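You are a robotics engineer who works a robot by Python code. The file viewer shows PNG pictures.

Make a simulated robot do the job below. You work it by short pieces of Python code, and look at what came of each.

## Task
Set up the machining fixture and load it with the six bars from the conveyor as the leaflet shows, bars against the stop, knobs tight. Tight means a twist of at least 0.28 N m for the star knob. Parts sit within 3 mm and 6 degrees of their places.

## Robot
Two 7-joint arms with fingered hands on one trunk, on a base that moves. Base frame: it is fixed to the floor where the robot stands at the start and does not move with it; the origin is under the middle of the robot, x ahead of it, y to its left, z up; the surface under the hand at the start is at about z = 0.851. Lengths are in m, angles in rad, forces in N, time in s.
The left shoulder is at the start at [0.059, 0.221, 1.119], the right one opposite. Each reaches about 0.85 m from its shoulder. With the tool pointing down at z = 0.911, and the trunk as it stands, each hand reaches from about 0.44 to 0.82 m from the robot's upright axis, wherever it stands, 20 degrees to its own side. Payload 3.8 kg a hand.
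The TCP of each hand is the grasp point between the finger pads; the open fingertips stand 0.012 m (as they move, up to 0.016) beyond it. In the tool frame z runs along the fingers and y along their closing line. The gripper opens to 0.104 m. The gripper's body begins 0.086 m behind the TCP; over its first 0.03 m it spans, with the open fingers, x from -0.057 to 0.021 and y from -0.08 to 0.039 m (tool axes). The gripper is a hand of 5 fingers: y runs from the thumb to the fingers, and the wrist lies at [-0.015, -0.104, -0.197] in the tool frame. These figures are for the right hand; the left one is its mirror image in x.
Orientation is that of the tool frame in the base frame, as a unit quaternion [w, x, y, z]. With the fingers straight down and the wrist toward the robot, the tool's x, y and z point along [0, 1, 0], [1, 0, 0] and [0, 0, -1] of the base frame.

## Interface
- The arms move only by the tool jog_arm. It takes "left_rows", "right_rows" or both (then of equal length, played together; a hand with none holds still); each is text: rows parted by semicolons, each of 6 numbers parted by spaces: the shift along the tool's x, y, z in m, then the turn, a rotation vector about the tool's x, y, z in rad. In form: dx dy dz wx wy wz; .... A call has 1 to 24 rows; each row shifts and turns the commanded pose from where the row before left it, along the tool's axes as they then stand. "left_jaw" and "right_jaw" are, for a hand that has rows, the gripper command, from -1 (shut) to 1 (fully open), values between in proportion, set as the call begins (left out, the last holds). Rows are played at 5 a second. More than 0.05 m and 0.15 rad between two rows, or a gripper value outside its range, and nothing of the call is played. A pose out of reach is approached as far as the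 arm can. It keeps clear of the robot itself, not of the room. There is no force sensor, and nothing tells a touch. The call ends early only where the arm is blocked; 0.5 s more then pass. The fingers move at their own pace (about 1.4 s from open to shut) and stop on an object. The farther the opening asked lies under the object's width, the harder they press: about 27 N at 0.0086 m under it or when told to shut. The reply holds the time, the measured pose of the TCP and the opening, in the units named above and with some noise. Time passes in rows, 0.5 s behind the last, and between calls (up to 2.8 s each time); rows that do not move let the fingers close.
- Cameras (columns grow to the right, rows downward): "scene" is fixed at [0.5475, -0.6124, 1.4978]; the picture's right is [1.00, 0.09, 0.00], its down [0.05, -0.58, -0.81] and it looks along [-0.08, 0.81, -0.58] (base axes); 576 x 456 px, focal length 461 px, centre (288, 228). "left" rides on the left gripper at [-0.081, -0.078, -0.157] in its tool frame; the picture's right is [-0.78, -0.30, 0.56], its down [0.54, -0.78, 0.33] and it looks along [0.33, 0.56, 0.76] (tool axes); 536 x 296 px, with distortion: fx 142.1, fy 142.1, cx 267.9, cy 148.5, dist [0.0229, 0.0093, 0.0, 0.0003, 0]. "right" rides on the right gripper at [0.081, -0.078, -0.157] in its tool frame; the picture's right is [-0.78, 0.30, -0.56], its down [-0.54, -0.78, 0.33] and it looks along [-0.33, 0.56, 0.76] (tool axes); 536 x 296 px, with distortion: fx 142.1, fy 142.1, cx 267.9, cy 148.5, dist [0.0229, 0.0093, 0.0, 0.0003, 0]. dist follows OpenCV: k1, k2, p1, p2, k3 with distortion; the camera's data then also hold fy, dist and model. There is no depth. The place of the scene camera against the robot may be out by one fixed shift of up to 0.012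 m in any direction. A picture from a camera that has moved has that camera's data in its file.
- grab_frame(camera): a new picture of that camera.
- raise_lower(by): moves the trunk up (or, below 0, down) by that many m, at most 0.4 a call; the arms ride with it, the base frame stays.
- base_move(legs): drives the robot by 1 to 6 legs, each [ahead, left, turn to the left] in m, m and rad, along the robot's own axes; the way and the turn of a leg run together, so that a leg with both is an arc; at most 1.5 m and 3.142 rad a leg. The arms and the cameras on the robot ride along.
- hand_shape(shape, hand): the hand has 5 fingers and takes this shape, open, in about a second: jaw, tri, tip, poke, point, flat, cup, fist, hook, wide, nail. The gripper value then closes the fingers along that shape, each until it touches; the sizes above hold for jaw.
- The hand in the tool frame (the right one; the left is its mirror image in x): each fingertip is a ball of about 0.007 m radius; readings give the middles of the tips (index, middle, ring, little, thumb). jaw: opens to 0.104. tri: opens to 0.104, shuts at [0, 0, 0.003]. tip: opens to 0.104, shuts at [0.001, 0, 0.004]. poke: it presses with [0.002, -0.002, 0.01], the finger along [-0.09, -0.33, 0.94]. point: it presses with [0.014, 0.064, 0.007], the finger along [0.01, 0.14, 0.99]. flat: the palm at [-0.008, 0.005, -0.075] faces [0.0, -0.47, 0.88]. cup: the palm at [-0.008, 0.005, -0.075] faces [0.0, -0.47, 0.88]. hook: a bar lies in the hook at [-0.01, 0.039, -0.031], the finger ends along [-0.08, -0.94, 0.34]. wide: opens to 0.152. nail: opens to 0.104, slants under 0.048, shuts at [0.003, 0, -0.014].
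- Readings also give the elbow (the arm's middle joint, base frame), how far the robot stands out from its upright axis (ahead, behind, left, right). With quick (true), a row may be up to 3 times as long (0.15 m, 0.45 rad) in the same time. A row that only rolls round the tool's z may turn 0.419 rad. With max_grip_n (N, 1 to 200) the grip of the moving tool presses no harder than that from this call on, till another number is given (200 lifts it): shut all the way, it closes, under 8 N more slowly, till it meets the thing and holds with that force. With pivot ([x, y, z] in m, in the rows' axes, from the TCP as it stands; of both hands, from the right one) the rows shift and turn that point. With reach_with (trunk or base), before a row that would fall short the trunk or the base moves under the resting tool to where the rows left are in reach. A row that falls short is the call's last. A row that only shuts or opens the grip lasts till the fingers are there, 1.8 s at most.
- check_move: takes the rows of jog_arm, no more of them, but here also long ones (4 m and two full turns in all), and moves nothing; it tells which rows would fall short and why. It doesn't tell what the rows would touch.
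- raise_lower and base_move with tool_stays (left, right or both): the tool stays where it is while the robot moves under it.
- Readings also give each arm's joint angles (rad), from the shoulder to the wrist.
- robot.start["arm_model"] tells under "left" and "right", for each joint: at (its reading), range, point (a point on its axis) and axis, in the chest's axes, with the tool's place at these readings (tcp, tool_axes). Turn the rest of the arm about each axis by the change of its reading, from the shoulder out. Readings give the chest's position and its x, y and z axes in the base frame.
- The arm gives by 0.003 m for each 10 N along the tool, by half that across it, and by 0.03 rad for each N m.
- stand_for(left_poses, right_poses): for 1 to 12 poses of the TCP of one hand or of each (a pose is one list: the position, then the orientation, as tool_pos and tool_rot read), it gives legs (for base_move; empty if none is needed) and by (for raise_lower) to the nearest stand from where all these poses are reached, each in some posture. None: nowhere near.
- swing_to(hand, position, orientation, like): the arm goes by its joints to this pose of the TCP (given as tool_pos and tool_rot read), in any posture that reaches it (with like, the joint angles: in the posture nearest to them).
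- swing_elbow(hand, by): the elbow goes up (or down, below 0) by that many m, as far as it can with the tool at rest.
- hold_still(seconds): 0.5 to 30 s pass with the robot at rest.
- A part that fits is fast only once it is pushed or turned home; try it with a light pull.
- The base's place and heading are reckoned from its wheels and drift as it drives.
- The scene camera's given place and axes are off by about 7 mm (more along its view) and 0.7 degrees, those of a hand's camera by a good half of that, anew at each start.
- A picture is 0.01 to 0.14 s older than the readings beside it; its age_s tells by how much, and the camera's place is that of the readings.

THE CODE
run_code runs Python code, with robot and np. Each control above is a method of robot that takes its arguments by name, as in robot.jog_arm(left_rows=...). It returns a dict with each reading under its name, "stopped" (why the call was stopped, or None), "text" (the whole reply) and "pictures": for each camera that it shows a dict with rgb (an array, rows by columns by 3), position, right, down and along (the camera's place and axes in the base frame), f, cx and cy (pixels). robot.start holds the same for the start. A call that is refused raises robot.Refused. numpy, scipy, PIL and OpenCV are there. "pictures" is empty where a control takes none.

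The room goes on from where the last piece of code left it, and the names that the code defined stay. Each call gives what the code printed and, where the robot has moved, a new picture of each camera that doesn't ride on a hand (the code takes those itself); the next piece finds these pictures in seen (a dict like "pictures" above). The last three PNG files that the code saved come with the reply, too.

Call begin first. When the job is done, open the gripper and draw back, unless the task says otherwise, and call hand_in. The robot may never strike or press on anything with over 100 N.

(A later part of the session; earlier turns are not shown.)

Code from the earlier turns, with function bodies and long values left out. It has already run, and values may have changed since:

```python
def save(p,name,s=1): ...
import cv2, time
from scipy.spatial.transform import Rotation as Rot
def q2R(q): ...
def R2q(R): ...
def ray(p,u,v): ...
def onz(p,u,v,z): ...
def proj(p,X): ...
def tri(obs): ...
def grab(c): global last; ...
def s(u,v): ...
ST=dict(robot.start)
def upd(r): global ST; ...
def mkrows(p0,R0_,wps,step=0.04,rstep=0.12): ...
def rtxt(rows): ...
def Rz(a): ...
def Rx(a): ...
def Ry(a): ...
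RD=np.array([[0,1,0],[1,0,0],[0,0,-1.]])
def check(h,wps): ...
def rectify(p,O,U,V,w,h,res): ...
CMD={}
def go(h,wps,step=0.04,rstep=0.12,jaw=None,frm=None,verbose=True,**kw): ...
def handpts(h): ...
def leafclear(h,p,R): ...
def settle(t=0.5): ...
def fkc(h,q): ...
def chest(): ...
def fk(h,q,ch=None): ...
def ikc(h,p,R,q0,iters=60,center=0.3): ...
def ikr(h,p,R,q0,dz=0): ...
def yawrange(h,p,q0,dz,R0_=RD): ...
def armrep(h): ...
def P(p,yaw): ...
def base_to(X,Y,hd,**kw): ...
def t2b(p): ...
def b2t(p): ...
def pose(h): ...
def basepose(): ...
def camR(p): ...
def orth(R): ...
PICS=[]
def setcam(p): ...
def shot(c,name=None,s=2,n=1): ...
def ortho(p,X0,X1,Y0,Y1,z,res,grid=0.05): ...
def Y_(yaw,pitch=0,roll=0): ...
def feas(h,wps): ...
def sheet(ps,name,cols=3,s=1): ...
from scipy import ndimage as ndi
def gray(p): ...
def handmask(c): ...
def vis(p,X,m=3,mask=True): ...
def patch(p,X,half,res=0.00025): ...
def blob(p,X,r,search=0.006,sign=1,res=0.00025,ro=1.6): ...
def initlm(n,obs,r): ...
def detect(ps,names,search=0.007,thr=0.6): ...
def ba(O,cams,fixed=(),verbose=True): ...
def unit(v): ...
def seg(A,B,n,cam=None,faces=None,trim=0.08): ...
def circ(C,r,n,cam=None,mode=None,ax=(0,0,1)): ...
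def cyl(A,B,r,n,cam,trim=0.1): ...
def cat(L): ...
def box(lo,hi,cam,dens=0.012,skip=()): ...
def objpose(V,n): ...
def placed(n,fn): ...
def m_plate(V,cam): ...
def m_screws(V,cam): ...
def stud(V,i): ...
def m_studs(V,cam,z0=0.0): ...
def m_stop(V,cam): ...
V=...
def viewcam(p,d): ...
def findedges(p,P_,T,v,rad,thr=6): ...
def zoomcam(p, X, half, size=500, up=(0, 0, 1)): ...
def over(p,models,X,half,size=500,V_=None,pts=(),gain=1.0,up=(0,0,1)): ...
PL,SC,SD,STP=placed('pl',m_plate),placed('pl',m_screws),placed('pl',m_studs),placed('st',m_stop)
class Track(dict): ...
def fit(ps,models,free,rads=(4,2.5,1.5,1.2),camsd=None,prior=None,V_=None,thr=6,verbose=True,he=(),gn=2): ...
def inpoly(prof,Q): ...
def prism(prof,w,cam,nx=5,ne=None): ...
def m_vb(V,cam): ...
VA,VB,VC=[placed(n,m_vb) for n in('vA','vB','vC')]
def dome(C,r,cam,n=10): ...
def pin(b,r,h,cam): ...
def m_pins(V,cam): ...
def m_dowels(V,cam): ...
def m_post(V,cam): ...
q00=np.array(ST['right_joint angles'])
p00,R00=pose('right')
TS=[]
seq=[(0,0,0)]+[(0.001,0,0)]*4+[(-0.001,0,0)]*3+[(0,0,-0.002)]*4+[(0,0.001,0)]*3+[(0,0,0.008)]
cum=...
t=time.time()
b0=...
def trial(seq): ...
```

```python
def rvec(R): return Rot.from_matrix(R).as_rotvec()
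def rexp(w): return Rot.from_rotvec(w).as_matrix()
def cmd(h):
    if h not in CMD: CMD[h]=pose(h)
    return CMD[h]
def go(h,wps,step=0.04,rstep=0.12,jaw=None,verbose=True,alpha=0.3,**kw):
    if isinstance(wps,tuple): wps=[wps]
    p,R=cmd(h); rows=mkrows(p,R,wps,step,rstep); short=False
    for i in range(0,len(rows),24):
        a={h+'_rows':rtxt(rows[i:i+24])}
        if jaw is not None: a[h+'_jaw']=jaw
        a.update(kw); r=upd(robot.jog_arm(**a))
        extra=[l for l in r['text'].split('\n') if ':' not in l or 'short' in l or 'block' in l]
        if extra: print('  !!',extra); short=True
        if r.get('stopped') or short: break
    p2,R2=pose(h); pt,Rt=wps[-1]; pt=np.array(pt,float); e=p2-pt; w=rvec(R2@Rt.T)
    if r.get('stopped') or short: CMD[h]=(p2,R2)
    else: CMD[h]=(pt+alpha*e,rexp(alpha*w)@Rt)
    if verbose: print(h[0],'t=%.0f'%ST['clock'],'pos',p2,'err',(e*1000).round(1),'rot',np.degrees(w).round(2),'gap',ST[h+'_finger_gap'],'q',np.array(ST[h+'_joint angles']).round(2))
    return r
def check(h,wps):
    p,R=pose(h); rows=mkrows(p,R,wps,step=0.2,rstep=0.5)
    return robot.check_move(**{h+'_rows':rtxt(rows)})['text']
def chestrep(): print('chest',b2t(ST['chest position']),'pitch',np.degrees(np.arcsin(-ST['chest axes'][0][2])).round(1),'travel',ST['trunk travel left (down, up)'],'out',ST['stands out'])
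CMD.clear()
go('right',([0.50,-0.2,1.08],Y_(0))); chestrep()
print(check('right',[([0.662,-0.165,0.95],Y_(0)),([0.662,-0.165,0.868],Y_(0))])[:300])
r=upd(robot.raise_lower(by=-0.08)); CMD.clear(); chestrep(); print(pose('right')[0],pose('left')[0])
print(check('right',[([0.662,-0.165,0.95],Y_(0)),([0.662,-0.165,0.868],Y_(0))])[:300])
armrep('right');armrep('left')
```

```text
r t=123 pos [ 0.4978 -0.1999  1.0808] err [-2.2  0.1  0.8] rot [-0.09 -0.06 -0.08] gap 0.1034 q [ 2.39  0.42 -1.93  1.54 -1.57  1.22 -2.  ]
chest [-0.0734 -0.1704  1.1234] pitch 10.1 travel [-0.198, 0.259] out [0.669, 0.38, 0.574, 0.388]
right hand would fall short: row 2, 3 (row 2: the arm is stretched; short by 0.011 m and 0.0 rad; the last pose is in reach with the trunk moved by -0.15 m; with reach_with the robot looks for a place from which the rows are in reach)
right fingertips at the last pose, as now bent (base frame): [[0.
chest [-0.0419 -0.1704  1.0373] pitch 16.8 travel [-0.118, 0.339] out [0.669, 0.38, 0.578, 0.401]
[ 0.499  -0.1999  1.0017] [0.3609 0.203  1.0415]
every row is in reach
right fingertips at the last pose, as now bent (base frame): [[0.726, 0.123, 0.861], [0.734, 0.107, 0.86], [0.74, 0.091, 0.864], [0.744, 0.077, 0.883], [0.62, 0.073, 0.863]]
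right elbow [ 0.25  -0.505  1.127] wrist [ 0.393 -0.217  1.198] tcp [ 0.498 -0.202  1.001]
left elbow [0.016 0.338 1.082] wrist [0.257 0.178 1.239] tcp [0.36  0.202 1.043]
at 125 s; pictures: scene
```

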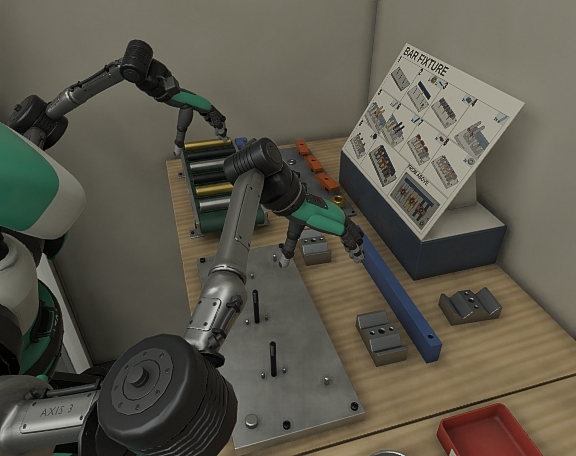

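```python
go('right',([0.52,-0.36,1.06],Y_(0)))
CL=[]
for v in [([0.45,0.12,1.04],Y_(0)),([0.50,0.03,1.0],Y_(-10)),([0.45,-0.02,1.0],Y_(-30,0,10)),([0.52,0.08,1.0],Y_(-40,15,0)),([0.58,0.12,1.0],Y_(10,20,0)),([0.55,0.2,1.02],Y_(30,0,15)),([0.48,0.12,1.03],Y_(20,-10,-15)),([0.43,0.1,1.04],Y_(0,15,20))]:
    if not feas('left',[v]): continue
    go('left',v); settle(); CL.append(shot('left',n=3)); armrep('left')
fit(CL,[PL,SC,SD,STP,VA,VB],[],rads=(5,4,3,2,1.5),camsd=(0.0008,0.002),he=['left'],verbose=2,thr=4)
sheet(CL,'a0.png')
```

```text
r t=126 pos [ 0.5235 -0.3588  1.062 ] err [3.5 1.2 2. ] rot [ 0.32  0.35 -0.08] gap 0.1034 q [ 2.29  0.82 -1.45  1.57 -1.72  1.53 -2.38]
l t=128 pos [0.451  0.1211 1.0383] err [ 1.   1.1 -1.7] rot [ 0.19  0.13 -0.24] gap 0.1038 q [-0.06  2.08  0.75  1.86  1.76 -1.2   0.64]
left elbow [0.069 0.297 1.169] wrist [0.348 0.135 1.236] tcp [0.452 0.12  1.039]
l t=130 pos [0.5    0.0323 0.9998] err [ 0.   2.3 -0.2] rot [ 0.26  0.01 -0.14] gap 0.1038 q [-0.29  2.33  0.82  1.77  1.83 -0.98  0.62]
left elbow [0.13  0.25  1.195] wrist [0.401 0.063 1.198] tcp [0.501 0.03  1.   ]
l t=132 pos [ 0.4481 -0.0221  1.001 ] err [-1.9 -2.1  1. ] rot [ 0.1   0.01 -0.06] gap 0.1038 q [-0.23  2.33  0.88  1.96  1.81 -0.96  0.44]
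left elbow [0.119 0.25  1.202] wrist [0.349 0.014 1.197] tcp [ 0.448 -0.021  1.   ]
l t=134 pos [0.5191 0.0812 0.9996] err [-0.9  1.2 -0.4] rot [-0.18  0.04  0.01] gap 0.1038 q [-0.49  2.01  0.98  1.67  2.17 -0.81 -0.35]
left elbow [0.107 0.307 1.117] wrist [0.413 0.191 1.162] tcp [0.519 0.081 0.999]
l t=136 pos [0.5788 0.1209 1.0002] err [-1.2  0.9  0.2] rot [ 0.04  0.   -0.07] gap 0.1038 q [-0.31  2.26  0.71  1.77  1.21 -0.83  1.18]
left elbow [0.128 0.267 1.177] wrist [0.414 0.107 1.149] tcp [0.58  0.121 1.   ]
l t=139 pos [0.5491 0.2    1.0179] err [-0.9 -0.  -2.1] rot [-0.23 -0.17 -0.01] gap 0.1038 q [-0.44  2.44  0.84  1.35  1.52 -1.4   0.9 ]
left elbow [0.169 0.228 1.185] wrist [0.478 0.118 1.212] tcp [0.551 0.201 1.018]
l t=141 pos [0.4796 0.1218 1.0306] err [-0.4  1.8  0.6] rot [-0.22  0.13 -0.13] gap 0.1038 q [-0.31  2.09  0.97  1.68  1.8  -1.32  0.99]
left elbow [0.103 0.296 1.148] wrist [0.391 0.161 1.233] tcp [0.48  0.123 1.031]
l t=144 pos [0.4291 0.1006 1.0389] err [-0.9  0.6 -1.1] rot [ 0.09 -0.1   0.  ] gap 0.1038 q [-0.12  2.05  0.92  2.22  1.25 -1.39  0.95]
left elbow [0.072 0.3   1.159] wrist [0.277 0.046 1.197] tcp [0.427 0.099 1.04 ]
edges 2553 med px 0.13 inl 0.85 | 
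left [ 0.0007  0.0025  0.0026 -0.0025  0.0017  0.0085] [0.0003 0.0003 0.0003 0.0008 0.0009 0.0008]
45 left [ 0.1  0.4 -1. ] [-0.01  0.   -0.01]
46 left [ 0.4  1.4 -0.3] [-0.02 -0.02 -0.02]
47 left [0.1 0.7 0.8] [ 0.01 -0.13  0.04]
48 left [-0.6 -1.1  0. ] [ 0.01  0.03 -0.04]
49 left [-0.3 -0.5 -0.3] [-0.01  0.07  0.04]
50 left [-0.2 -0.4  0.6] [-0.07  0.01 -0.14]
51 left [ 0.1  0.1 -0. ] [0.04 0.04 0.03]
52 left [ 0.4 -0.9 -0.1] [-0.04 -0.01  0.06]
at 144 s; pictures: scene, a0.png
```

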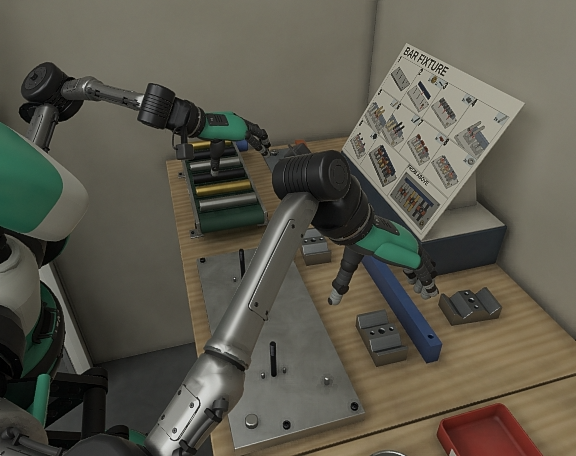

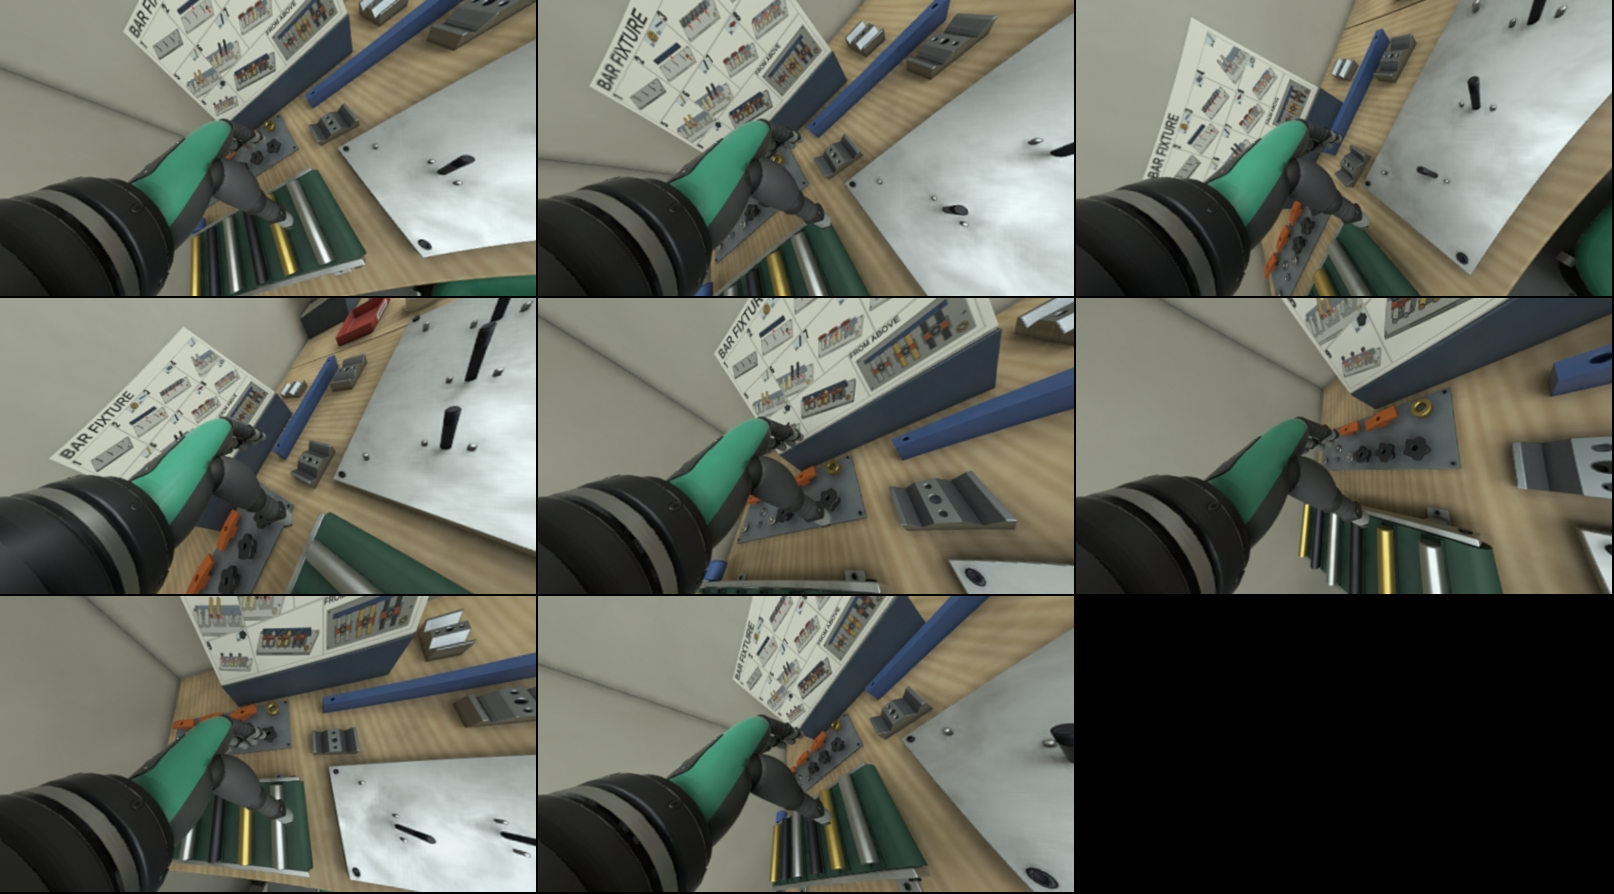

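```python
def J(w): return float(np.clip(2*w/0.104-1,-1,1))
def armrep(h):
    p,R,pts,_=fk(h,ST[h+'_joint angles'])
    print(' ',h[0],'elbow',b2t(pts[3]).round(3),'wrist',b2t(pts[5]).round(3))
armrep('right')
go('left',([0.50,0.11,1.02],Y_(-25)))
sp,sR=objpose(V,'st'); yaw=np.degrees(V['st.rz']); print(sp,yaw)
go('right',[([0.60,-0.2,1.0],Y_(yaw)),([sp[0],sp[1],0.925],Y_(yaw))],jaw=J(0.05)); settle(); armrep('right')
print(ST['right_fingertips'])
pr,pl_,ps=shot('right',n=2),shot('left',n=2),shot('scene',n=2)
def tipsW(p): 
    q=viewcam(p,p.get('d',np.zeros(6))); t,R=p['tool']; d=p.get('d',np.zeros(6)); return t+d[:3]+p['tips']@(rexp(d[3:])@R).T
T_=tipsW(pr); X=pose('right')[0]
sheet([over(p,[STP],X+[0,0,0.0],0.09,pts=T_) for p in(pr,pl_,ps)],'a0.png')
```

```text
r elbow [ 0.202 -0.581  1.118] wrist [ 0.419 -0.377  1.26 ]
l t=146 pos [0.5005 0.1106 1.0201] err [0.5 0.6 0.1] rot [ 0.15 -0.06  0.25] gap 0.1038 q [-0.4   2.11  1.01  1.61  1.95 -1.12  0.06]
[ 0.6621 -0.1654  0.8414] -0.6423360677373974
r t=148 pos [ 0.6618 -0.1659  0.9228] err [-0.3 -0.5 -2.2] rot [0.1  0.48 0.56] gap 0.0494 q [ 2.04  0.01 -1.57  0.67 -1.88  1.22 -2.41]
  r elbow [ 0.287 -0.36   1.074] wrist [ 0.559 -0.18   1.122]
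[[0.0056, 0.0322, 0.0044], [-0.0112, 0.0312, 0.004], [-0.0266, 0.0321, 0.0004], [-0.0416, 0.034, -0.0115], [0.0003, -0.0325, 0.004]]
at 148 s; pictures: scene, a0.png
```

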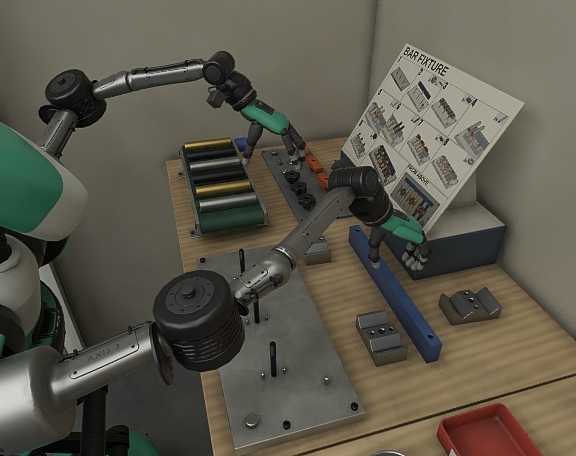

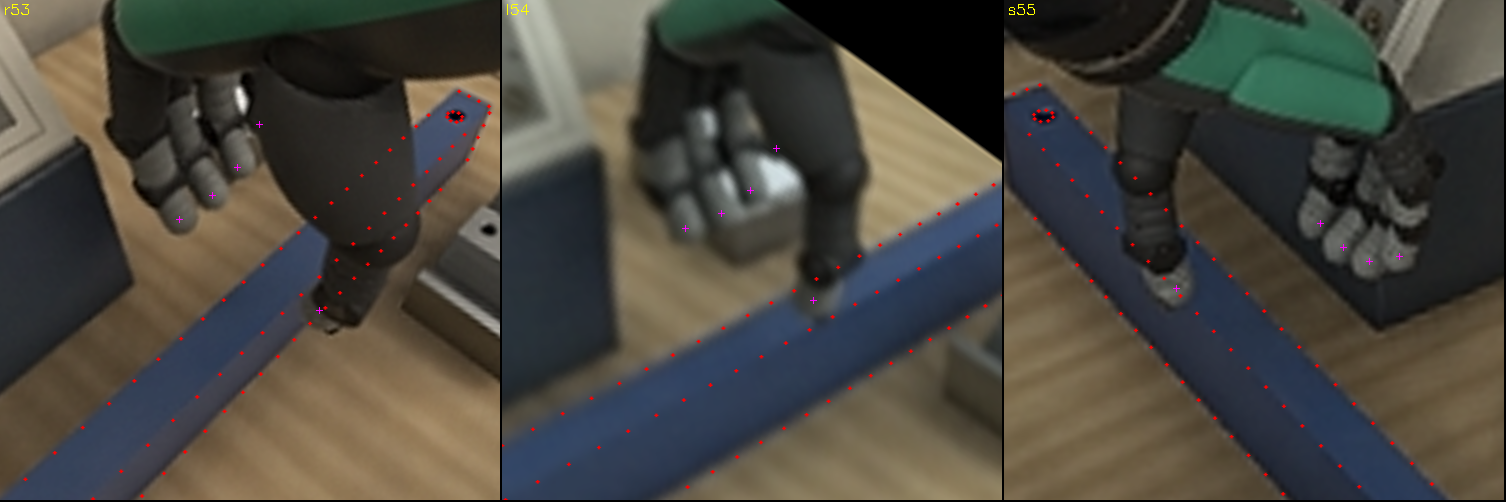

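```python
G=np.array([sp[0],sp[1]-0.001,0.869])
go('right',(G+[0,0,0.03],Y_(yaw)),jaw=J(0.042),step=0.015)
go('right',(G,Y_(yaw)),step=0.01); armrep('right')
def grip(h,w,n=1,**kw):
    r=upd(robot.jog_arm(**{h+'_rows':';'.join(['0 0 0 0 0 0']*n),h+'_jaw':J(w)},**kw)); print(' grip',ST[h+'_finger_gap'],np.array(ST[h+'_fingertips']).round(4).tolist()); return r
grip('right',0.026); grip('right',0.0); settle(); print(pose('right')[0],ST['right_finger_gap'],ST['right_fingertips'])
pr,pl_,ps=shot('right',n=2),shot('left',n=2),shot('scene',n=2)
T_=tipsW(pr); X=pose('right')[0]
sheet([over(p,[STP],X,0.12,pts=T_) for p in(pr,pl_,ps)],'a0.png')
```

```text
r t=150 pos [ 0.6614 -0.1666  0.8986] err [-0.7 -0.2 -0.4] rot [ 0.1   0.48 -0.01] gap 0.041 q [ 2.01  0.04 -1.59  0.74 -1.9   1.19 -2.36]
r t=151 pos [ 0.6607 -0.1674  0.8657] err [-1.4 -1.  -3.3] rot [-0.25 -0.03 -0.01] gap 0.041 q [ 1.96  0.07 -1.62  0.8  -1.94  1.14 -2.3 ]
  r elbow [ 0.292 -0.379  1.049] wrist [ 0.555 -0.181  1.063]
 grip 0.0242 [[0.0062, 0.0195, 0.0044], [-0.0121, 0.0207, 0.0036], [-0.0272, 0.0196, 0.0005], [-0.0418, 0.0222, -0.0115], [-0.0003, -0.0218, 0.0028]]
 grip 0.0118 [[0.0081, 0.0152, 0.0044], [-0.0108, 0.0147, 0.0046], [-0.0279, 0.0153, 0.0007], [-0.0416, 0.0139, -0.0113], [0.0005, -0.0168, 0.0025]]
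[ 0.6615 -0.1687  0.8635] 0.0116 [[0.0081, 0.0152, 0.0044], [-0.0108, 0.0147, 0.0046], [-0.0279, 0.0153, 0.0007], [-0.0416, 0.0139, -0.0113], [0.0005, -0.0168, 0.0025]]
at 154 s; pictures: scene, a0.png
```

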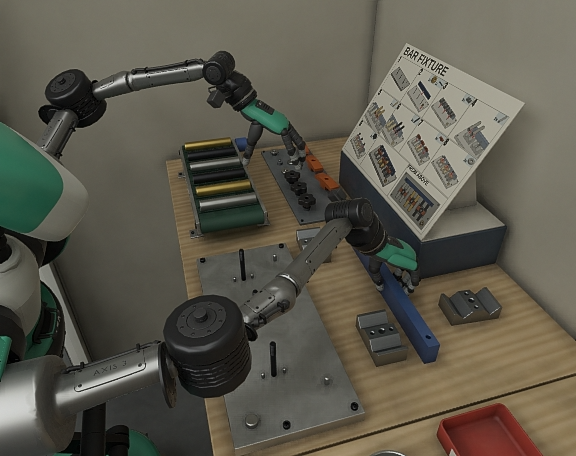

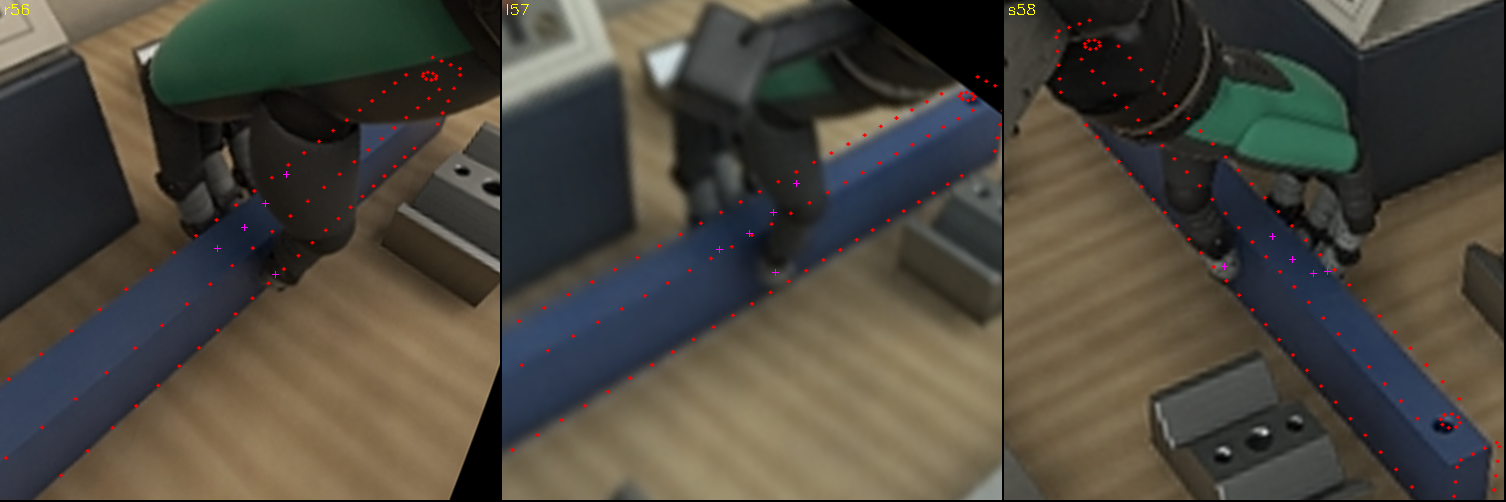

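```python
p,R=cmd('right'); go('right',(p+[0,0,0.03],R),step=0.008); settle()
def loc(ps,models=None,**kw):
    return fit(ps,models or FIXED,[],rads=(3,2,1.3),camsd=(0.001,0.002),thr=5,**kw)
FIXED=[PL,SC,SD,VA,VB,VC]
def setpose(n,t,R):
    e=Rot.from_matrix(R).as_euler('xyz')
    for k,v in zip(('.x','.y','.z','.rx','.ry','.rz'),np.r_[t,e]): V[n+k]=float(v)
def six(n): return [n+k for k in('.x','.y','.z','.rx','.ry','.rz')]
def truetool(p):
    d=p.get('d',np.zeros(6)); t=p['tool'][0]; 
    return t+d[:3],rexp(d[3:])@p['R0']@MNT[p['cam']].T
MNT={c:orth(np.mean([p['tool'][1].T@p['R0'] for p in PICS if p['cam']==c],0)) for c in('left','right')}
pr,pl_,ps=shot('right',n=2),shot('left',n=2),shot('scene',n=3); ps['sd']=(1e-5,1e-5)
V['st.z']+=0.033; V['st.rz']-=0.015
fit([pr,pl_,ps],FIXED+[STP],six('st'),rads=(7,5,3,2,1.3),camsd=(0.001,0.002),thr=5,verbose=2)
T_=tipsW(pr); X=pose('right')[0]; print(ST['right_finger_gap'],ST['right_fingertips'])
sheet([over(p,[STP],X,0.16,pts=T_) for p in(pr,pl_,ps)],'a0.png')
```

```text
r t=156 pos [ 0.6599 -0.1678  0.8952] err [-1.8 -1.1 -2.8] rot [-0.15  0.14 -0.01] gap 0.0107 q [ 2.01  0.06 -1.6   0.78 -1.91  1.19 -2.33]
edges 1164 med px 0.16 inl 0.85 | st.x=658.8(0.2) st.y=-164.4(0.3) st.z=871.3(0.3) st.rx=-1.4(0.1) st.ry=0.3(0.3) st.rz=-1.3(0.0)
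59 right [-0.1  1.2 -1.4] [ 0.05 -0.    0.11]
60 left [-1.4 -0.1 -0.7] [ 0.04 -0.    0.16]
61 scene [ 0. -0. -0.] [-0. -0. -0.]
0.0101 [[0.0116, 0.0141, 0.0035], [-0.0109, 0.014, 0.004], [-0.0267, 0.0145, -0.0007], [-0.0409, 0.0132, -0.0125], [0.0007, -0.0171, 0.0025]]
at 156 s; pictures: scene, a0.png
```

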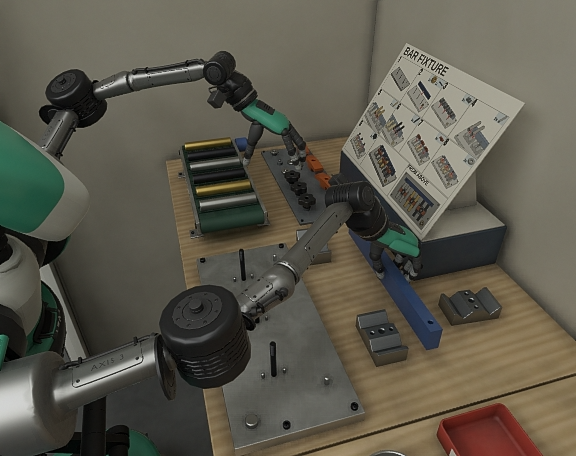

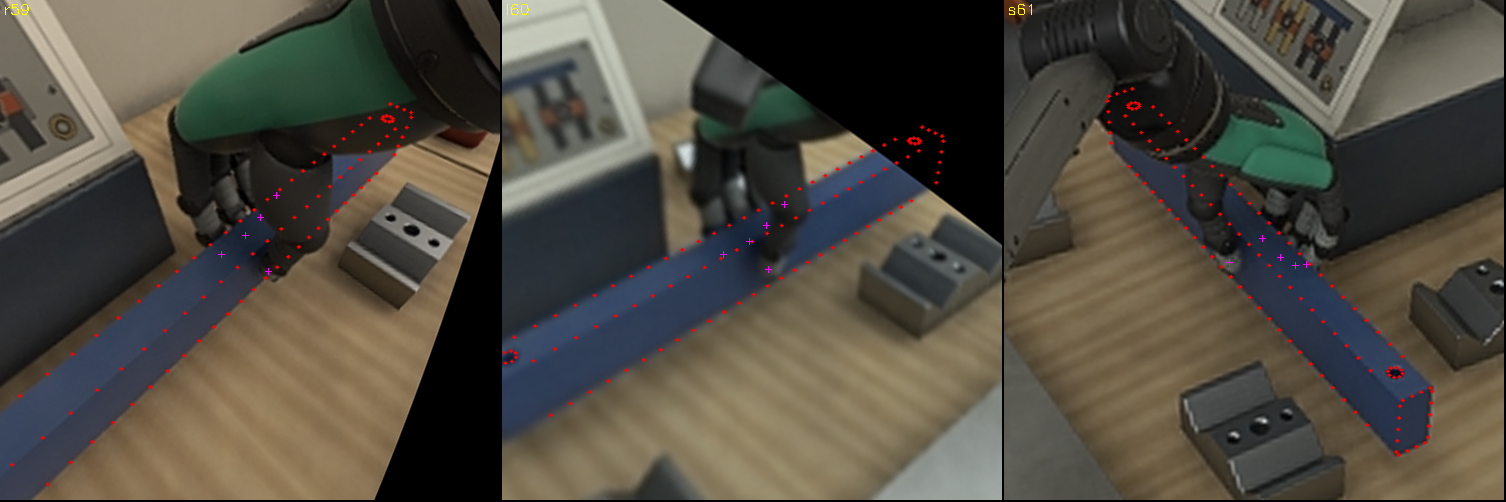

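```python
HOLD={}
def sethold(h,n,p):
    tt,tR=truetool(p); t,R=objpose(V,n); HOLD[h]=(n,tR.T@(t-tt),tR.T@R)
    print('  hold',(HOLD[h][1]*1e3).round(1),np.degrees(rvec(HOLD[h][2]@RD)).round(1))
BIAS={'left':np.zeros(3),'right':np.zeros(3)}
def toolfor(h,t,R):
    n,tr,Rr=HOLD[h]; Rt=R@Rr.T; return np.array(t)-Rt@tr-BIAS[h],Rt
def track(h,model,cams=('right','left','scene'),rads=(4,2.5,1.5,1.2),show=0.1,prior=None,fixed=None,free=None,size=500,dz=0,gain=1.0,n_=2,thr=5):
    global LAST
    settle(); n,tr,Rr=HOLD[h]; t,R=pose(h); setpose(n,t+BIAS[h]+R@tr,R@Rr)
    ps=[shot(c,n=n_) for c in cams]
    for p in ps:
        if p['cam']=='scene': p['sd']=(1e-5,1e-5)
    fit(ps,(fixed or FIXED)+[model],free or six(n),rads=rads,camsd=(0.001,0.002),thr=thr,prior=prior)
    p=[p for p in ps if p['cam']==h][0]; sethold(h,n,p); BIAS[h]=0.7*BIAS[h]+0.3*p['d'][:3]; LAST=ps
    print('  d',(p['d'][:3]*1e3).round(1),'true-cmd',((truetool(p)[0]-BIAS[h]-cmd(h)[0])*1e3).round(1),'gap',ST[h+'_finger_gap'])
    if show: sheet([over(p,[model],objpose(V,n)[0]+[0,0,dz],show,size=size,gain=gain) for p in ps],'a0.png')
    return objpose(V,n)
def onplate(x,y,z=0):
    t,R=objpose(V,'pl'); return t+R@np.array([x,y,z]),R
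sethold('right','st',pr)
ST_T,ST_R=onplate(V['px'],V['py']); print(ST_T)
p,R=cmd('right')
go('right',[(p+[0,0,0.035],R),toolfor('right',ST_T+[0,0,0.04],ST_R),toolfor('right',ST_T+[0,0,0.024],ST_R)],step=0.025); armrep('right')
t,R=track('right',STP,show=0.2); print('offset',((t-ST_T)*1e3).round(1),np.degrees(rvec(R@ST_R.T)).round(2),ST['right_fingertips'])
```

```text
hold [ 2.4 -1.1 22.5] [ 0.1 -1.1  0.8]
[ 0.4659 -0.188   0.8628]
r t=160 pos [ 0.466  -0.1911  0.9072] err [-1.  -0.3 -2. ] rot [-0.04  0.12  0.21] gap 0.0102 q [ 2.12  0.58 -1.6   1.89 -1.96  1.43 -1.79]
  r elbow [ 0.256 -0.523  1.087] wrist [ 0.363 -0.212  1.105]
edges 1201 med px 0.18 inl 0.80 | st.x=466.4(0.3) st.y=-187.5(0.4) st.z=885.0(0.8) st.rx=-0.8(0.2) st.ry=-1.9(0.5) st.rz=-0.0(0.1)
  hold [ 2.7  1.1 21.1] [-1.9 -1.8  0.9]
  d [-0.9  0.2 -1. ] true-cmd [-1.1  0.2 -2.3] gap 0.01
offset [ 0.5  0.5 22.1] [-0.79 -1.85  0.17] [[0.0011, 0.0164, 0.0054], [-0.0106, 0.015, 0.0039], [-0.0269, 0.0121, 0.0001], [-0.0436, 0.0124, -0.0131], [-0.0006, -0.0153, 0.0034]]
at 160 s; pictures: scene, a0.png
```

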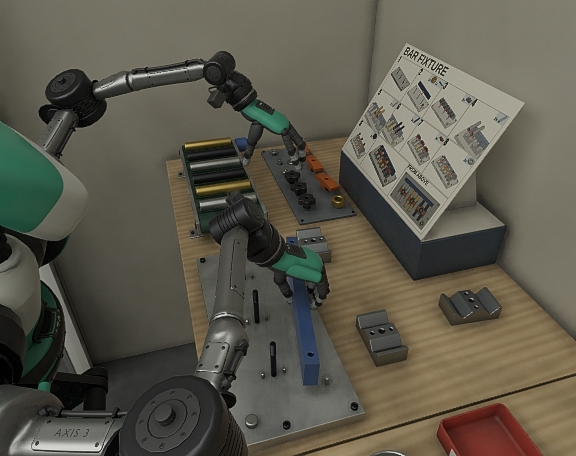

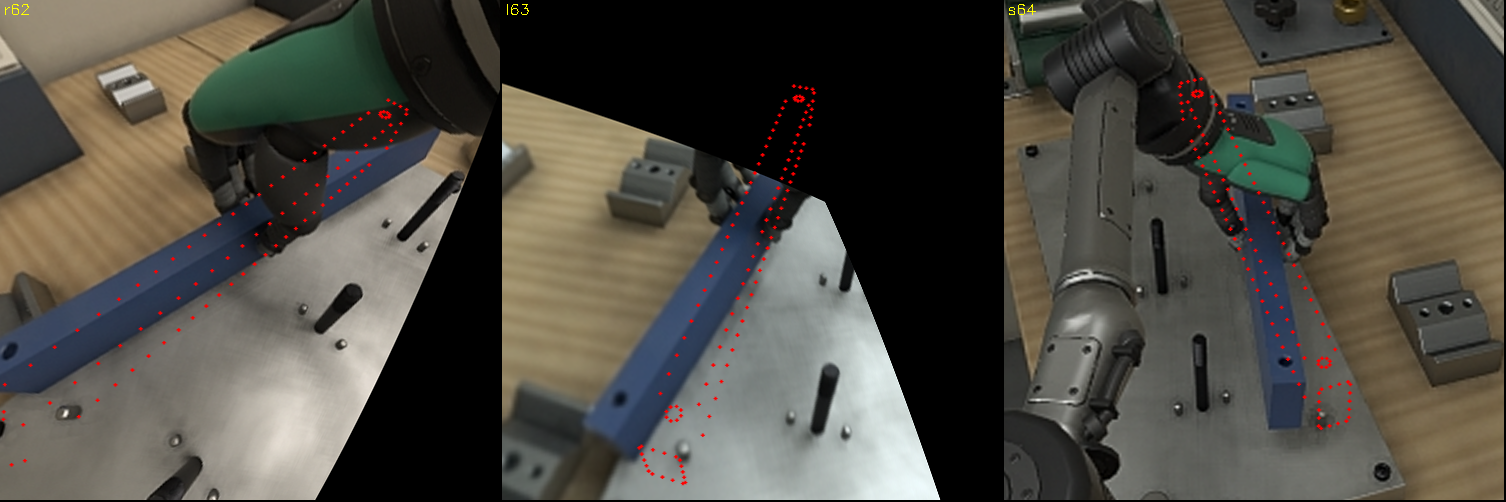

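```python
def gradimg(p,sig):
    k='G%g'%sig
    if k not in p:
        im=ndi.gaussian_filter(p['rgb'].astype(np.float32),(sig,sig,0)); gy,gx=np.gradient(im,axis=(0,1))
        p[k]=np.stack([(gx*gx).sum(2),(gx*gy).sum(2),(gy*gy).sum(2)],2)*sig*sig
    return p[k]
def coarse(ps,model,n,spans,N=1500,sig=1.2,iters=4,pivot=(0,0,0)):
    # random search of a rigid offset (x,y,z,rx,ry,rz), scored by oriented edge strength
    t0,R0_=objpose(V,n); D=[]
    for p in ps:
        q=viewcam(p,p.get('d',np.zeros(6))); P_,T,v=model(V,q['position']); v=v&vis(q,P_)
        if v.any(): D.append((q,gradimg(p,sig),P_[v],T[v]))
    c=t0+R0_@np.array(pivot,float); spans=np.array(spans,float); rng=np.random.default_rng(0)
    def score(X):
        Rm=Rot.from_rotvec(X[:,3:]).as_matrix(); S=np.zeros(len(X))
        for q,Gi,P_,T in D:
            A=np.einsum('nij,mj->nmi',Rm,P_-c)+c+X[:,None,:3]; B=A+1e-4*np.einsum('nij,mj->nmi',Rm,T)
            u=proj(q,A.reshape(-1,3)); t=proj(q,B.reshape(-1,3))-u; t/=np.linalg.norm(t,axis=1)[:,None]+1e-12
            u=u.reshape(len(X),-1,2).astype(np.float32); t=t.reshape(len(X),-1,2); g=cv2.remap(Gi,u[...,0],u[...,1],cv2.INTER_LINEAR)
            nx,ny=-t[...,1],t[...,0]; e=g[...,0]*nx*nx+2*g[...,1]*nx*ny+g[...,2]*ny*ny; tot=g[...,0]+g[...,2]
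            S+=(np.tanh(np.sqrt(np.maximum(e,0))/14)*(e/(tot+1e-3))**2).sum(1)
        return S
    X=rng.uniform(-1,1,(N,6))*spans; X[0]=0
    for it in range(iters):
        S=score(X); top=X[np.argsort(-S)[:max(3,20>>it)]]
        X=np.vstack([top,top[rng.integers(len(top),size=N//2)]+rng.normal(size=(N//2,6))*spans*0.25*0.55**it])
    S=score(X); b=X[S.argmax()]; Rm=rexp(b[3:]); setpose(n,c+Rm@(t0-c)+b[:3],Rm@R0_)
    return b,S.max()/sum(len(d[2]) for d in D)
def track(h,model,cams=('right','left','scene'),rads=(2.5,1.5,1.2),show=0.1,prior=None,fixed=None,free=None,size=500,dz=0,gain=1.0,n_=2,thr=5,spans=(.003,.003,.003,.06,.06,.1),wait=True):
    global LAST
    if wait: settle()
    n,tr,Rr=HOLD[h]; t,R=pose(h); setpose(n,t+BIAS[h]+R@tr,R@Rr)
    ps=[shot(c,n=n_) for c in cams]
    for p in ps:
        if p['cam']=='scene': p['sd']=(1e-5,1e-5)
    fit(ps,fixed or FIXED,[],rads=(3,1.5),camsd=(0.001,0.002),thr=thr,verbose=False)
    if spans is not None:
        b,sc=coarse(ps,model,n,spans,pivot=-Rr.T@tr); print('  coarse',(b[:3]*1e3).round(1),np.degrees(b[3:]).round(1),'score %.2f'%sc)
    fit(ps,(fixed or FIXED)+[model],free or six(n),rads=rads,camsd=(0.001,0.002),thr=thr,prior=prior)
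    p=[p for p in ps if p['cam']==h][0]; sethold(h,n,p); BIAS[h]=0.7*BIAS[h]+0.3*p['d'][:3]; LAST=ps
    print('  d',(p['d'][:3]*1e3).round(1),'true-cmd',((truetool(p)[0]-BIAS[h]-cmd(h)[0])*1e3).round(1),'gap',ST[h+'_finger_gap'])
    if show: sheet([over(p,[model],objpose(V,n)[0]+[0,0,dz],show,size=size,gain=gain) for p in ps],'a0.png')
    return objpose(V,n)
def offs(t,R,tt,tR): print('OFFSET mm',((t-tt)*1e3).round(1),'deg',np.degrees(rvec(R@tR.T)).round(2))
t=time.time()
t_,R=track('right',STP,show=0.2,spans=(.004,.004,.004,.06,.08,.2)); offs(t_,R,ST_T,ST_R); print(ST['right_fingertips'],time.time()-t)
settle(1.5);t_,R=track('right',STP,show=0.2); offs(t_,R,ST_T,ST_R); print(ST['right_fingertips'])
```

```text
coarse [-0.2 -1.6 -0.3] [ -2.9   5.  -10.7] score 0.52
edges 1357 med px 0.17 inl 0.82 | st.x=466.3(0.1) st.y=-189.9(0.2) st.z=884.1(0.3) st.rx=-4.2(0.1) st.ry=3.0(0.2) st.rz=-10.9(0.0)
  hold [ 0.2  0.9 22.1] [ 3.3 -4.9 11.7]
  d [-0.9  0.2 -1. ] true-cmd [-0.8  0.3 -1.9] gap 0.01
OFFSET mm [ 0.4 -1.9 21.3] deg [ -3.89   3.4  -10.57]
[[0.0011, 0.0164, 0.0054], [-0.0106, 0.015, 0.0039], [-0.0269, 0.0121, 0.0001], [-0.0436, 0.0124, -0.0131], [-0.0006, -0.0153, 0.0034]] 6.314701080322266
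  coarse [ 0.2 -1.6 -3.8] [-0.8 -0.9  4.9] score 0.56
edges 1367 med px 0.16 inl 0.83 | st.x=466.7(0.1) st.y=-191.6(0.2) st.z=881.4(0.2) st.rx=-4.7(0.1) st.ry=2.7(0.2) st.rz=-6.0(0.0)
  hold [-1.5  1.2 24.7] [ 3.  -5.6  6.8]
  d [-0.8  0.2 -1. ] true-cmd [-0.7  0.2 -1.8] gap 0.0099
OFFSET mm [ 0.8 -3.6 18.6] deg [-4.6   2.97 -5.69]
[[0.0054, 0.0161, 0.0043], [-0.0106, 0.015, 0.0039], [-0.0273, 0.0133, -0.0002], [-0.0421, 0.0118, -0.0112], [-0.0006, -0.0153, 0.0034]]
at 162 s; pictures: scene, a0.png
```

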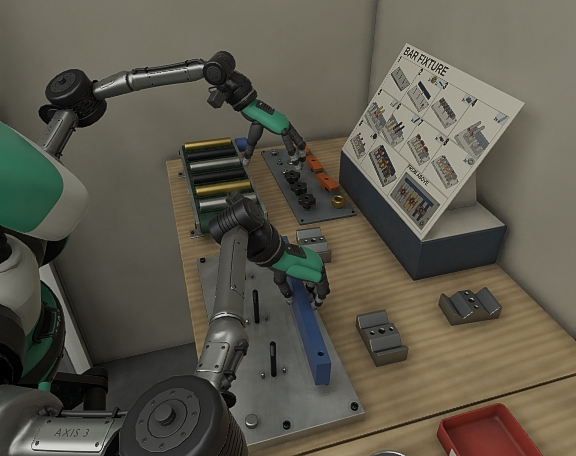

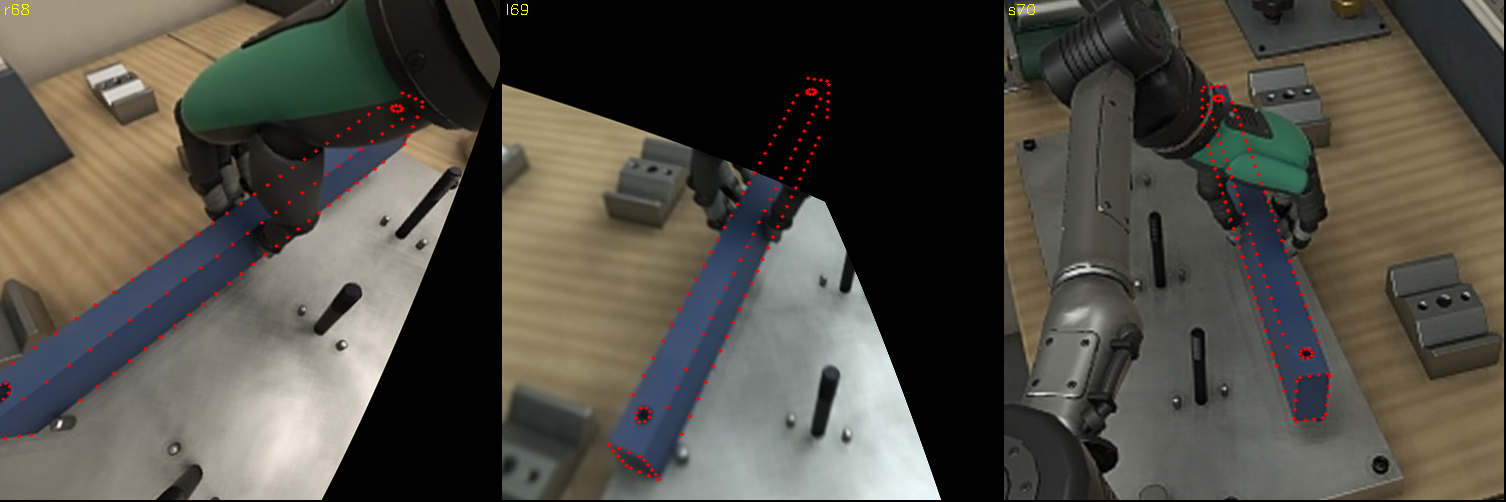

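```python
PARK=ST_T+[0.022,0,0]
go('right',toolfor('right',PARK+[0,0,0.022],ST_R),step=0.012,rstep=0.05)
t_,R=track('right',STP,show=0.2,spans=(.004,.004,.005,.06,.08,.15),wait=False); offs(t_,R,PARK,ST_R); print(ST['right_fingertips'])
```

```text
r t=164 pos [ 0.4866 -0.1871  0.9086] err [ 0.7  2.2 -1.5] rot [0.13 0.19 0.21] gap 0.0095 q [ 2.08  0.64 -1.58  1.89 -2.    1.27 -1.88]
  coarse [-0.2 -1.1 -1.6] [-0.3  0.1 -0.6] score 0.55
edges 1255 med px 0.17 inl 0.82 | st.x=488.0(0.1) st.y=-187.4(0.2) st.z=882.6(0.2) st.rx=-0.2(0.1) st.ry=0.1(0.2) st.rz=-0.6(0.0)
  hold [-3.3  0.2 25.5] [ 2.9 -5.9  7.4]
  d [-0.4  0.4 -0.3] true-cmd [ 0.6  1.7 -0.8] gap 0.0095
OFFSET mm [ 0.   0.6 19.8] deg [-0.23  0.1  -0.41]
[[0.0038, 0.0168, 0.0045], [-0.011, 0.0148, 0.0049], [-0.0273, 0.0133, -0.0002], [-0.044, 0.0111, -0.0127], [-0.0006, -0.0153, 0.0034]]
at 164 s; pictures: scene, a0.png
```

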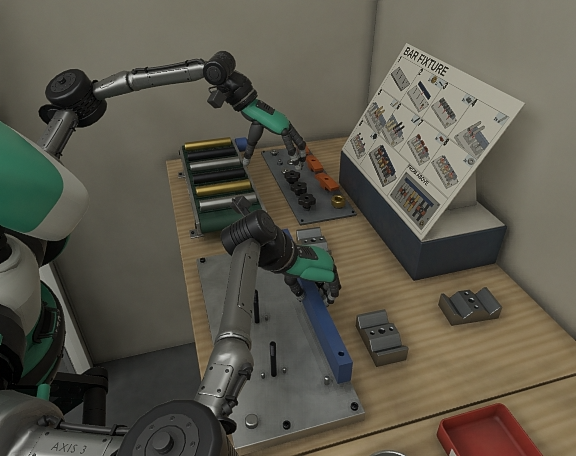

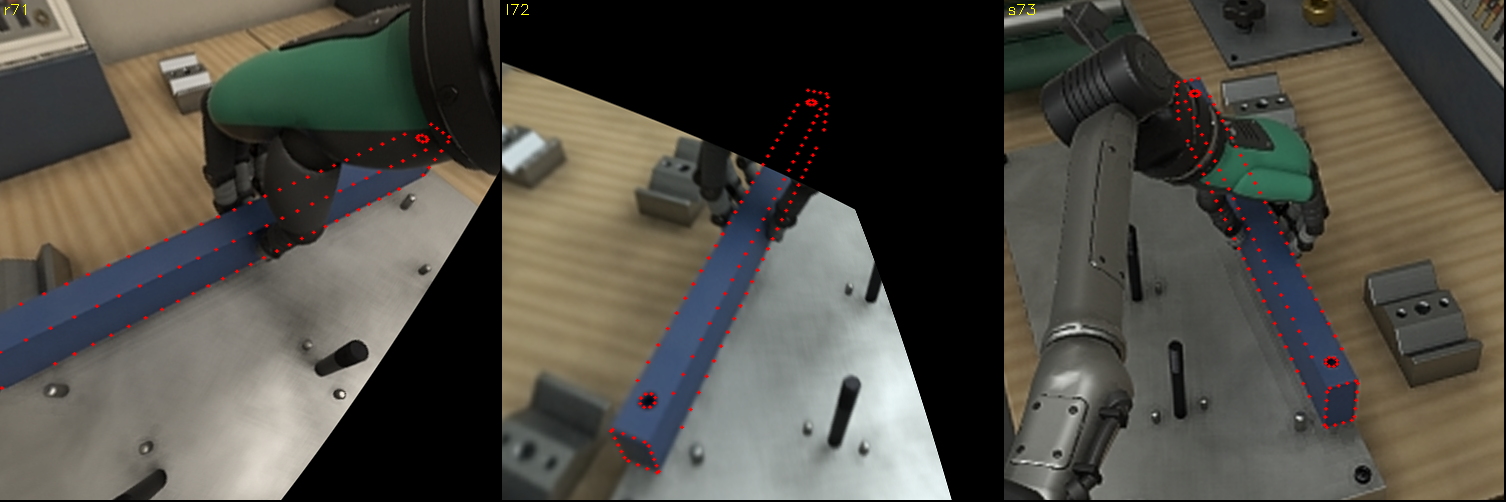

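```python
def ends(t,R):
    e=[(t+R@[0,s_*0.16,0]-(ST_T+ST_R@[0,s_*0.16,0]))*1e3 for s_ in(1,-1)]; print('ENDS left',e[0].round(1),'right',e[1].round(1)); return np.array(e)
go('right',toolfor('right',ST_T+[0,0,0.020],ST_R),step=0.012,rstep=0.05)
t_,R=track('right',STP,show=0.2,spans=(.004,.004,.005,.06,.08,.15),wait=False); offs(t_,R,ST_T,ST_R); e=ends(t_,R)
if np.abs(e[:,:2]).max()<2.5:
    go('right',toolfor('right',ST_T+[0,0,0.008],ST_R),step=0.004,rstep=0.05)
    t_,R=track('right',STP,show=0.2,spans=(.004,.004,.007,.06,.08,.15),wait=False); offs(t_,R,ST_T,ST_R); e=ends(t_,R)
print(ST['right_fingertips'])
```

```text
r t=165 pos [ 0.4664 -0.186   0.9068] err [ 1.7  1.8 -2.2] rot [0.36 0.01 0.2 ] gap 0.0094 q [ 2.09  0.67 -1.59  1.97 -2.    1.28 -1.84]
  coarse [-1.2 -0.3 -0.9] [ 0.  -0.1  0. ] score 0.57
edges 1364 med px 0.16 inl 0.82 | st.x=466.7(0.1) st.y=-186.8(0.1) st.z=880.6(0.2) st.rx=0.1(0.1) st.ry=-0.1(0.2) st.rz=-0.0(0.0)
  hold [-4.  -2.3 25.3] [ 2.8 -6.   7.3]
  d [ 1.   0.6 -0.6] true-cmd [ 2.3  1.5 -1.6] gap 0.0094
OFFSET mm [ 0.8  1.3 17.8] deg [ 0.15 -0.07  0.17]
ENDS left [ 0.3  1.3 18.2] right [ 1.3  1.3 17.4]
r t=166 pos [ 0.4665 -0.1883  0.8977] err [-0.2 -1.4  0.7] rot [ 0.19 -0.06  0.25] gap 0.0094 q [ 2.08  0.68 -1.6   1.98 -2.02  1.27 -1.83]
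  coarse [ 0.2  2.1 -0.3] [-0.2 -0.1 -0.1] score 0.58
edges 1380 med px 0.17 inl 0.82 | st.x=466.2(0.1) st.y=-187.4(0.1) st.z=871.2(0.2) st.rx=-0.2(0.1) st.ry=0.2(0.2) st.rz=-0.2(0.0)
  hold [-2.4 -2.6 27.3] [ 3.  -6.3  7.4]
  d [0.7 0.5 1. ] true-cmd [ 0.4 -0.9  1.6] gap 0.0094
OFFSET mm [0.3 0.6 8.4] deg [-0.16  0.15  0.04]
ENDS left [0.1 0.6 7.9] right [0.4 0.6 8.8]
[[0.0038, 0.0168, 0.0045], [-0.011, 0.0148, 0.0049], [-0.0273, 0.0133, -0.0002], [-0.044, 0.0111, -0.0127], [-0.0006, -0.0153, 0.0034]]
at 166 s; pictures: scene, a0.png
```

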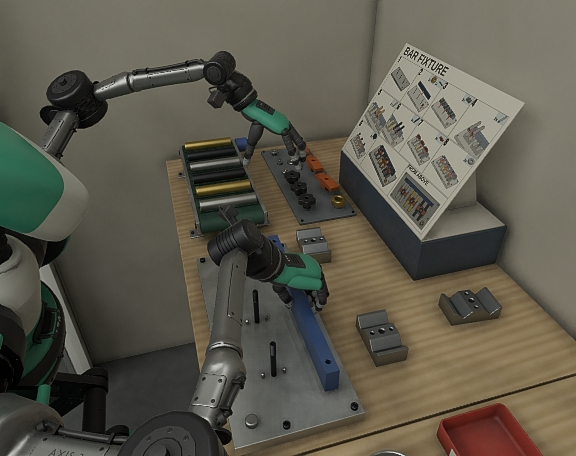

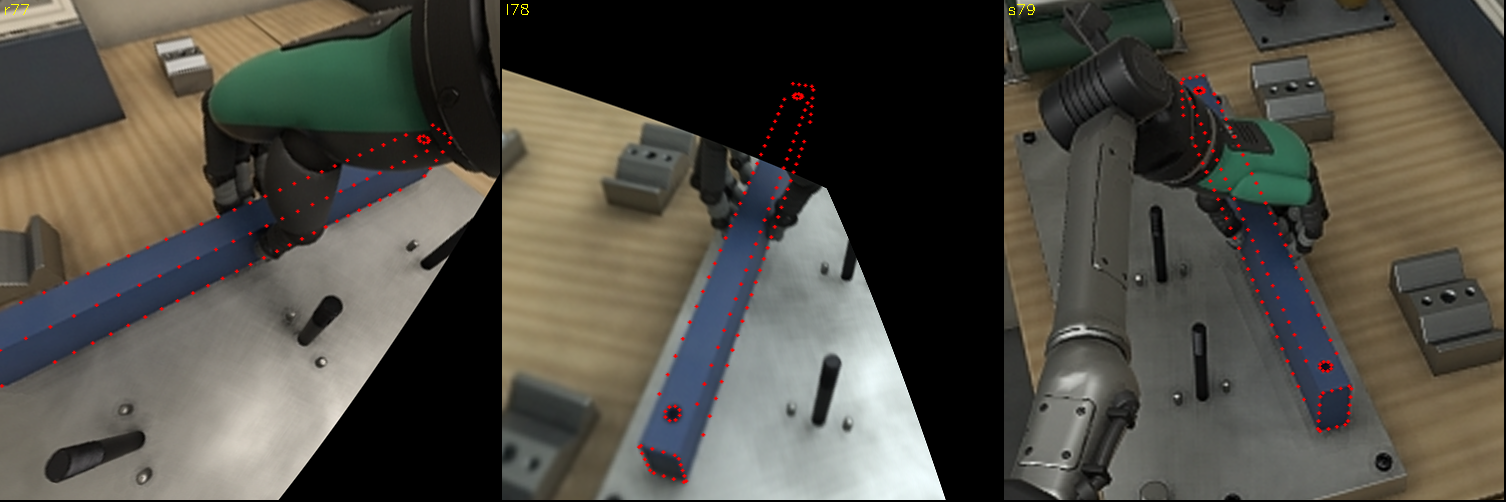

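```python
p,R=cmd('right'); go('right',(p+[0,0,-0.010],R),step=0.004,alpha=0)
t_,R=track('right',STP,show=0,spans=(.002,.002,.005,.03,.03,.03),wait=False); e=ends(t_,R)
grip('right',0.045); p,R=cmd('right'); go('right',[(p+[0,0,0.05],R),([0.46,-0.2,1.0],Y_(0))],step=0.02)
def look(cams=('right','left','scene'),n=2,wait=True):
    global LAST
    if wait: settle()
    ps=[shot(c,n=n) for c in cams]
    for p in ps:
        if p['cam']=='scene': p['sd']=(1e-5,1e-5)
    LAST=ps; return ps
ps=look(); fit(ps,FIXED+[STP],six('st'),rads=(3,2,1.3),camsd=(0.001,0.002),thr=5); t_,R=objpose(V,'st'); offs(t_,R,ST_T,ST_R); ends(t_,R)
sheet([over(p,[STP],ST_T,0.2) for p in ps],'a0.png')
```

```text
r t=167 pos [ 0.4664 -0.1882  0.8894] err [-0.2 -1.   2.2] rot [-0.02 -0.02  0.01] gap 0.0095 q [ 2.06  0.67 -1.61  1.98 -2.05  1.26 -1.82]
  coarse [ 0.8  0.3 -0.1] [ 0.5 -0.6  0. ] score 0.60
edges 1376 med px 0.16 inl 0.83 | st.x=466.2(0.1) st.y=-187.4(0.1) st.z=862.8(0.2) st.rx=0.1(0.1) st.ry=0.0(0.2) st.rz=-0.1(0.0)
  hold [-3.1 -1.1 26.4] [ 2.9 -6.   7.4]
  d [-0.7  1.1 -0.1] true-cmd [-0.8 -0.5  2.2] gap 0.0095
ENDS left [0.1 0.6 0.2] right [ 0.4  0.6 -0.3]
 grip 0.0449 [[0.0055, 0.0304, 0.0044], [-0.011, 0.0289, 0.0038], [-0.0273, 0.0301, 0.0002], [-0.0428, 0.0316, -0.0122], [-0.0002, -0.0308, 0.0024]]
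r t=171 pos [ 0.4583 -0.2004  1.    ] err [-1.7 -0.4  0. ] rot [-0.29 -0.19  0.02] gap 0.0455 q [ 2.28  0.56 -1.52  1.81 -1.79  1.56 -1.88]
edges 1556 med px 0.14 inl 0.85 | st.x=466.3(0.1) st.y=-187.3(0.2) st.z=862.5(0.3) st.rx=0.1(0.1) st.ry=-0.0(0.2) st.rz=-0.1(0.0)
OFFSET mm [ 0.4  0.7 -0.3] deg [ 0.08 -0.03  0.07]
ENDS left [ 0.2  0.7 -0.1] right [ 0.5  0.7 -0.5]
at 172 s; pictures: scene, a0.png
```

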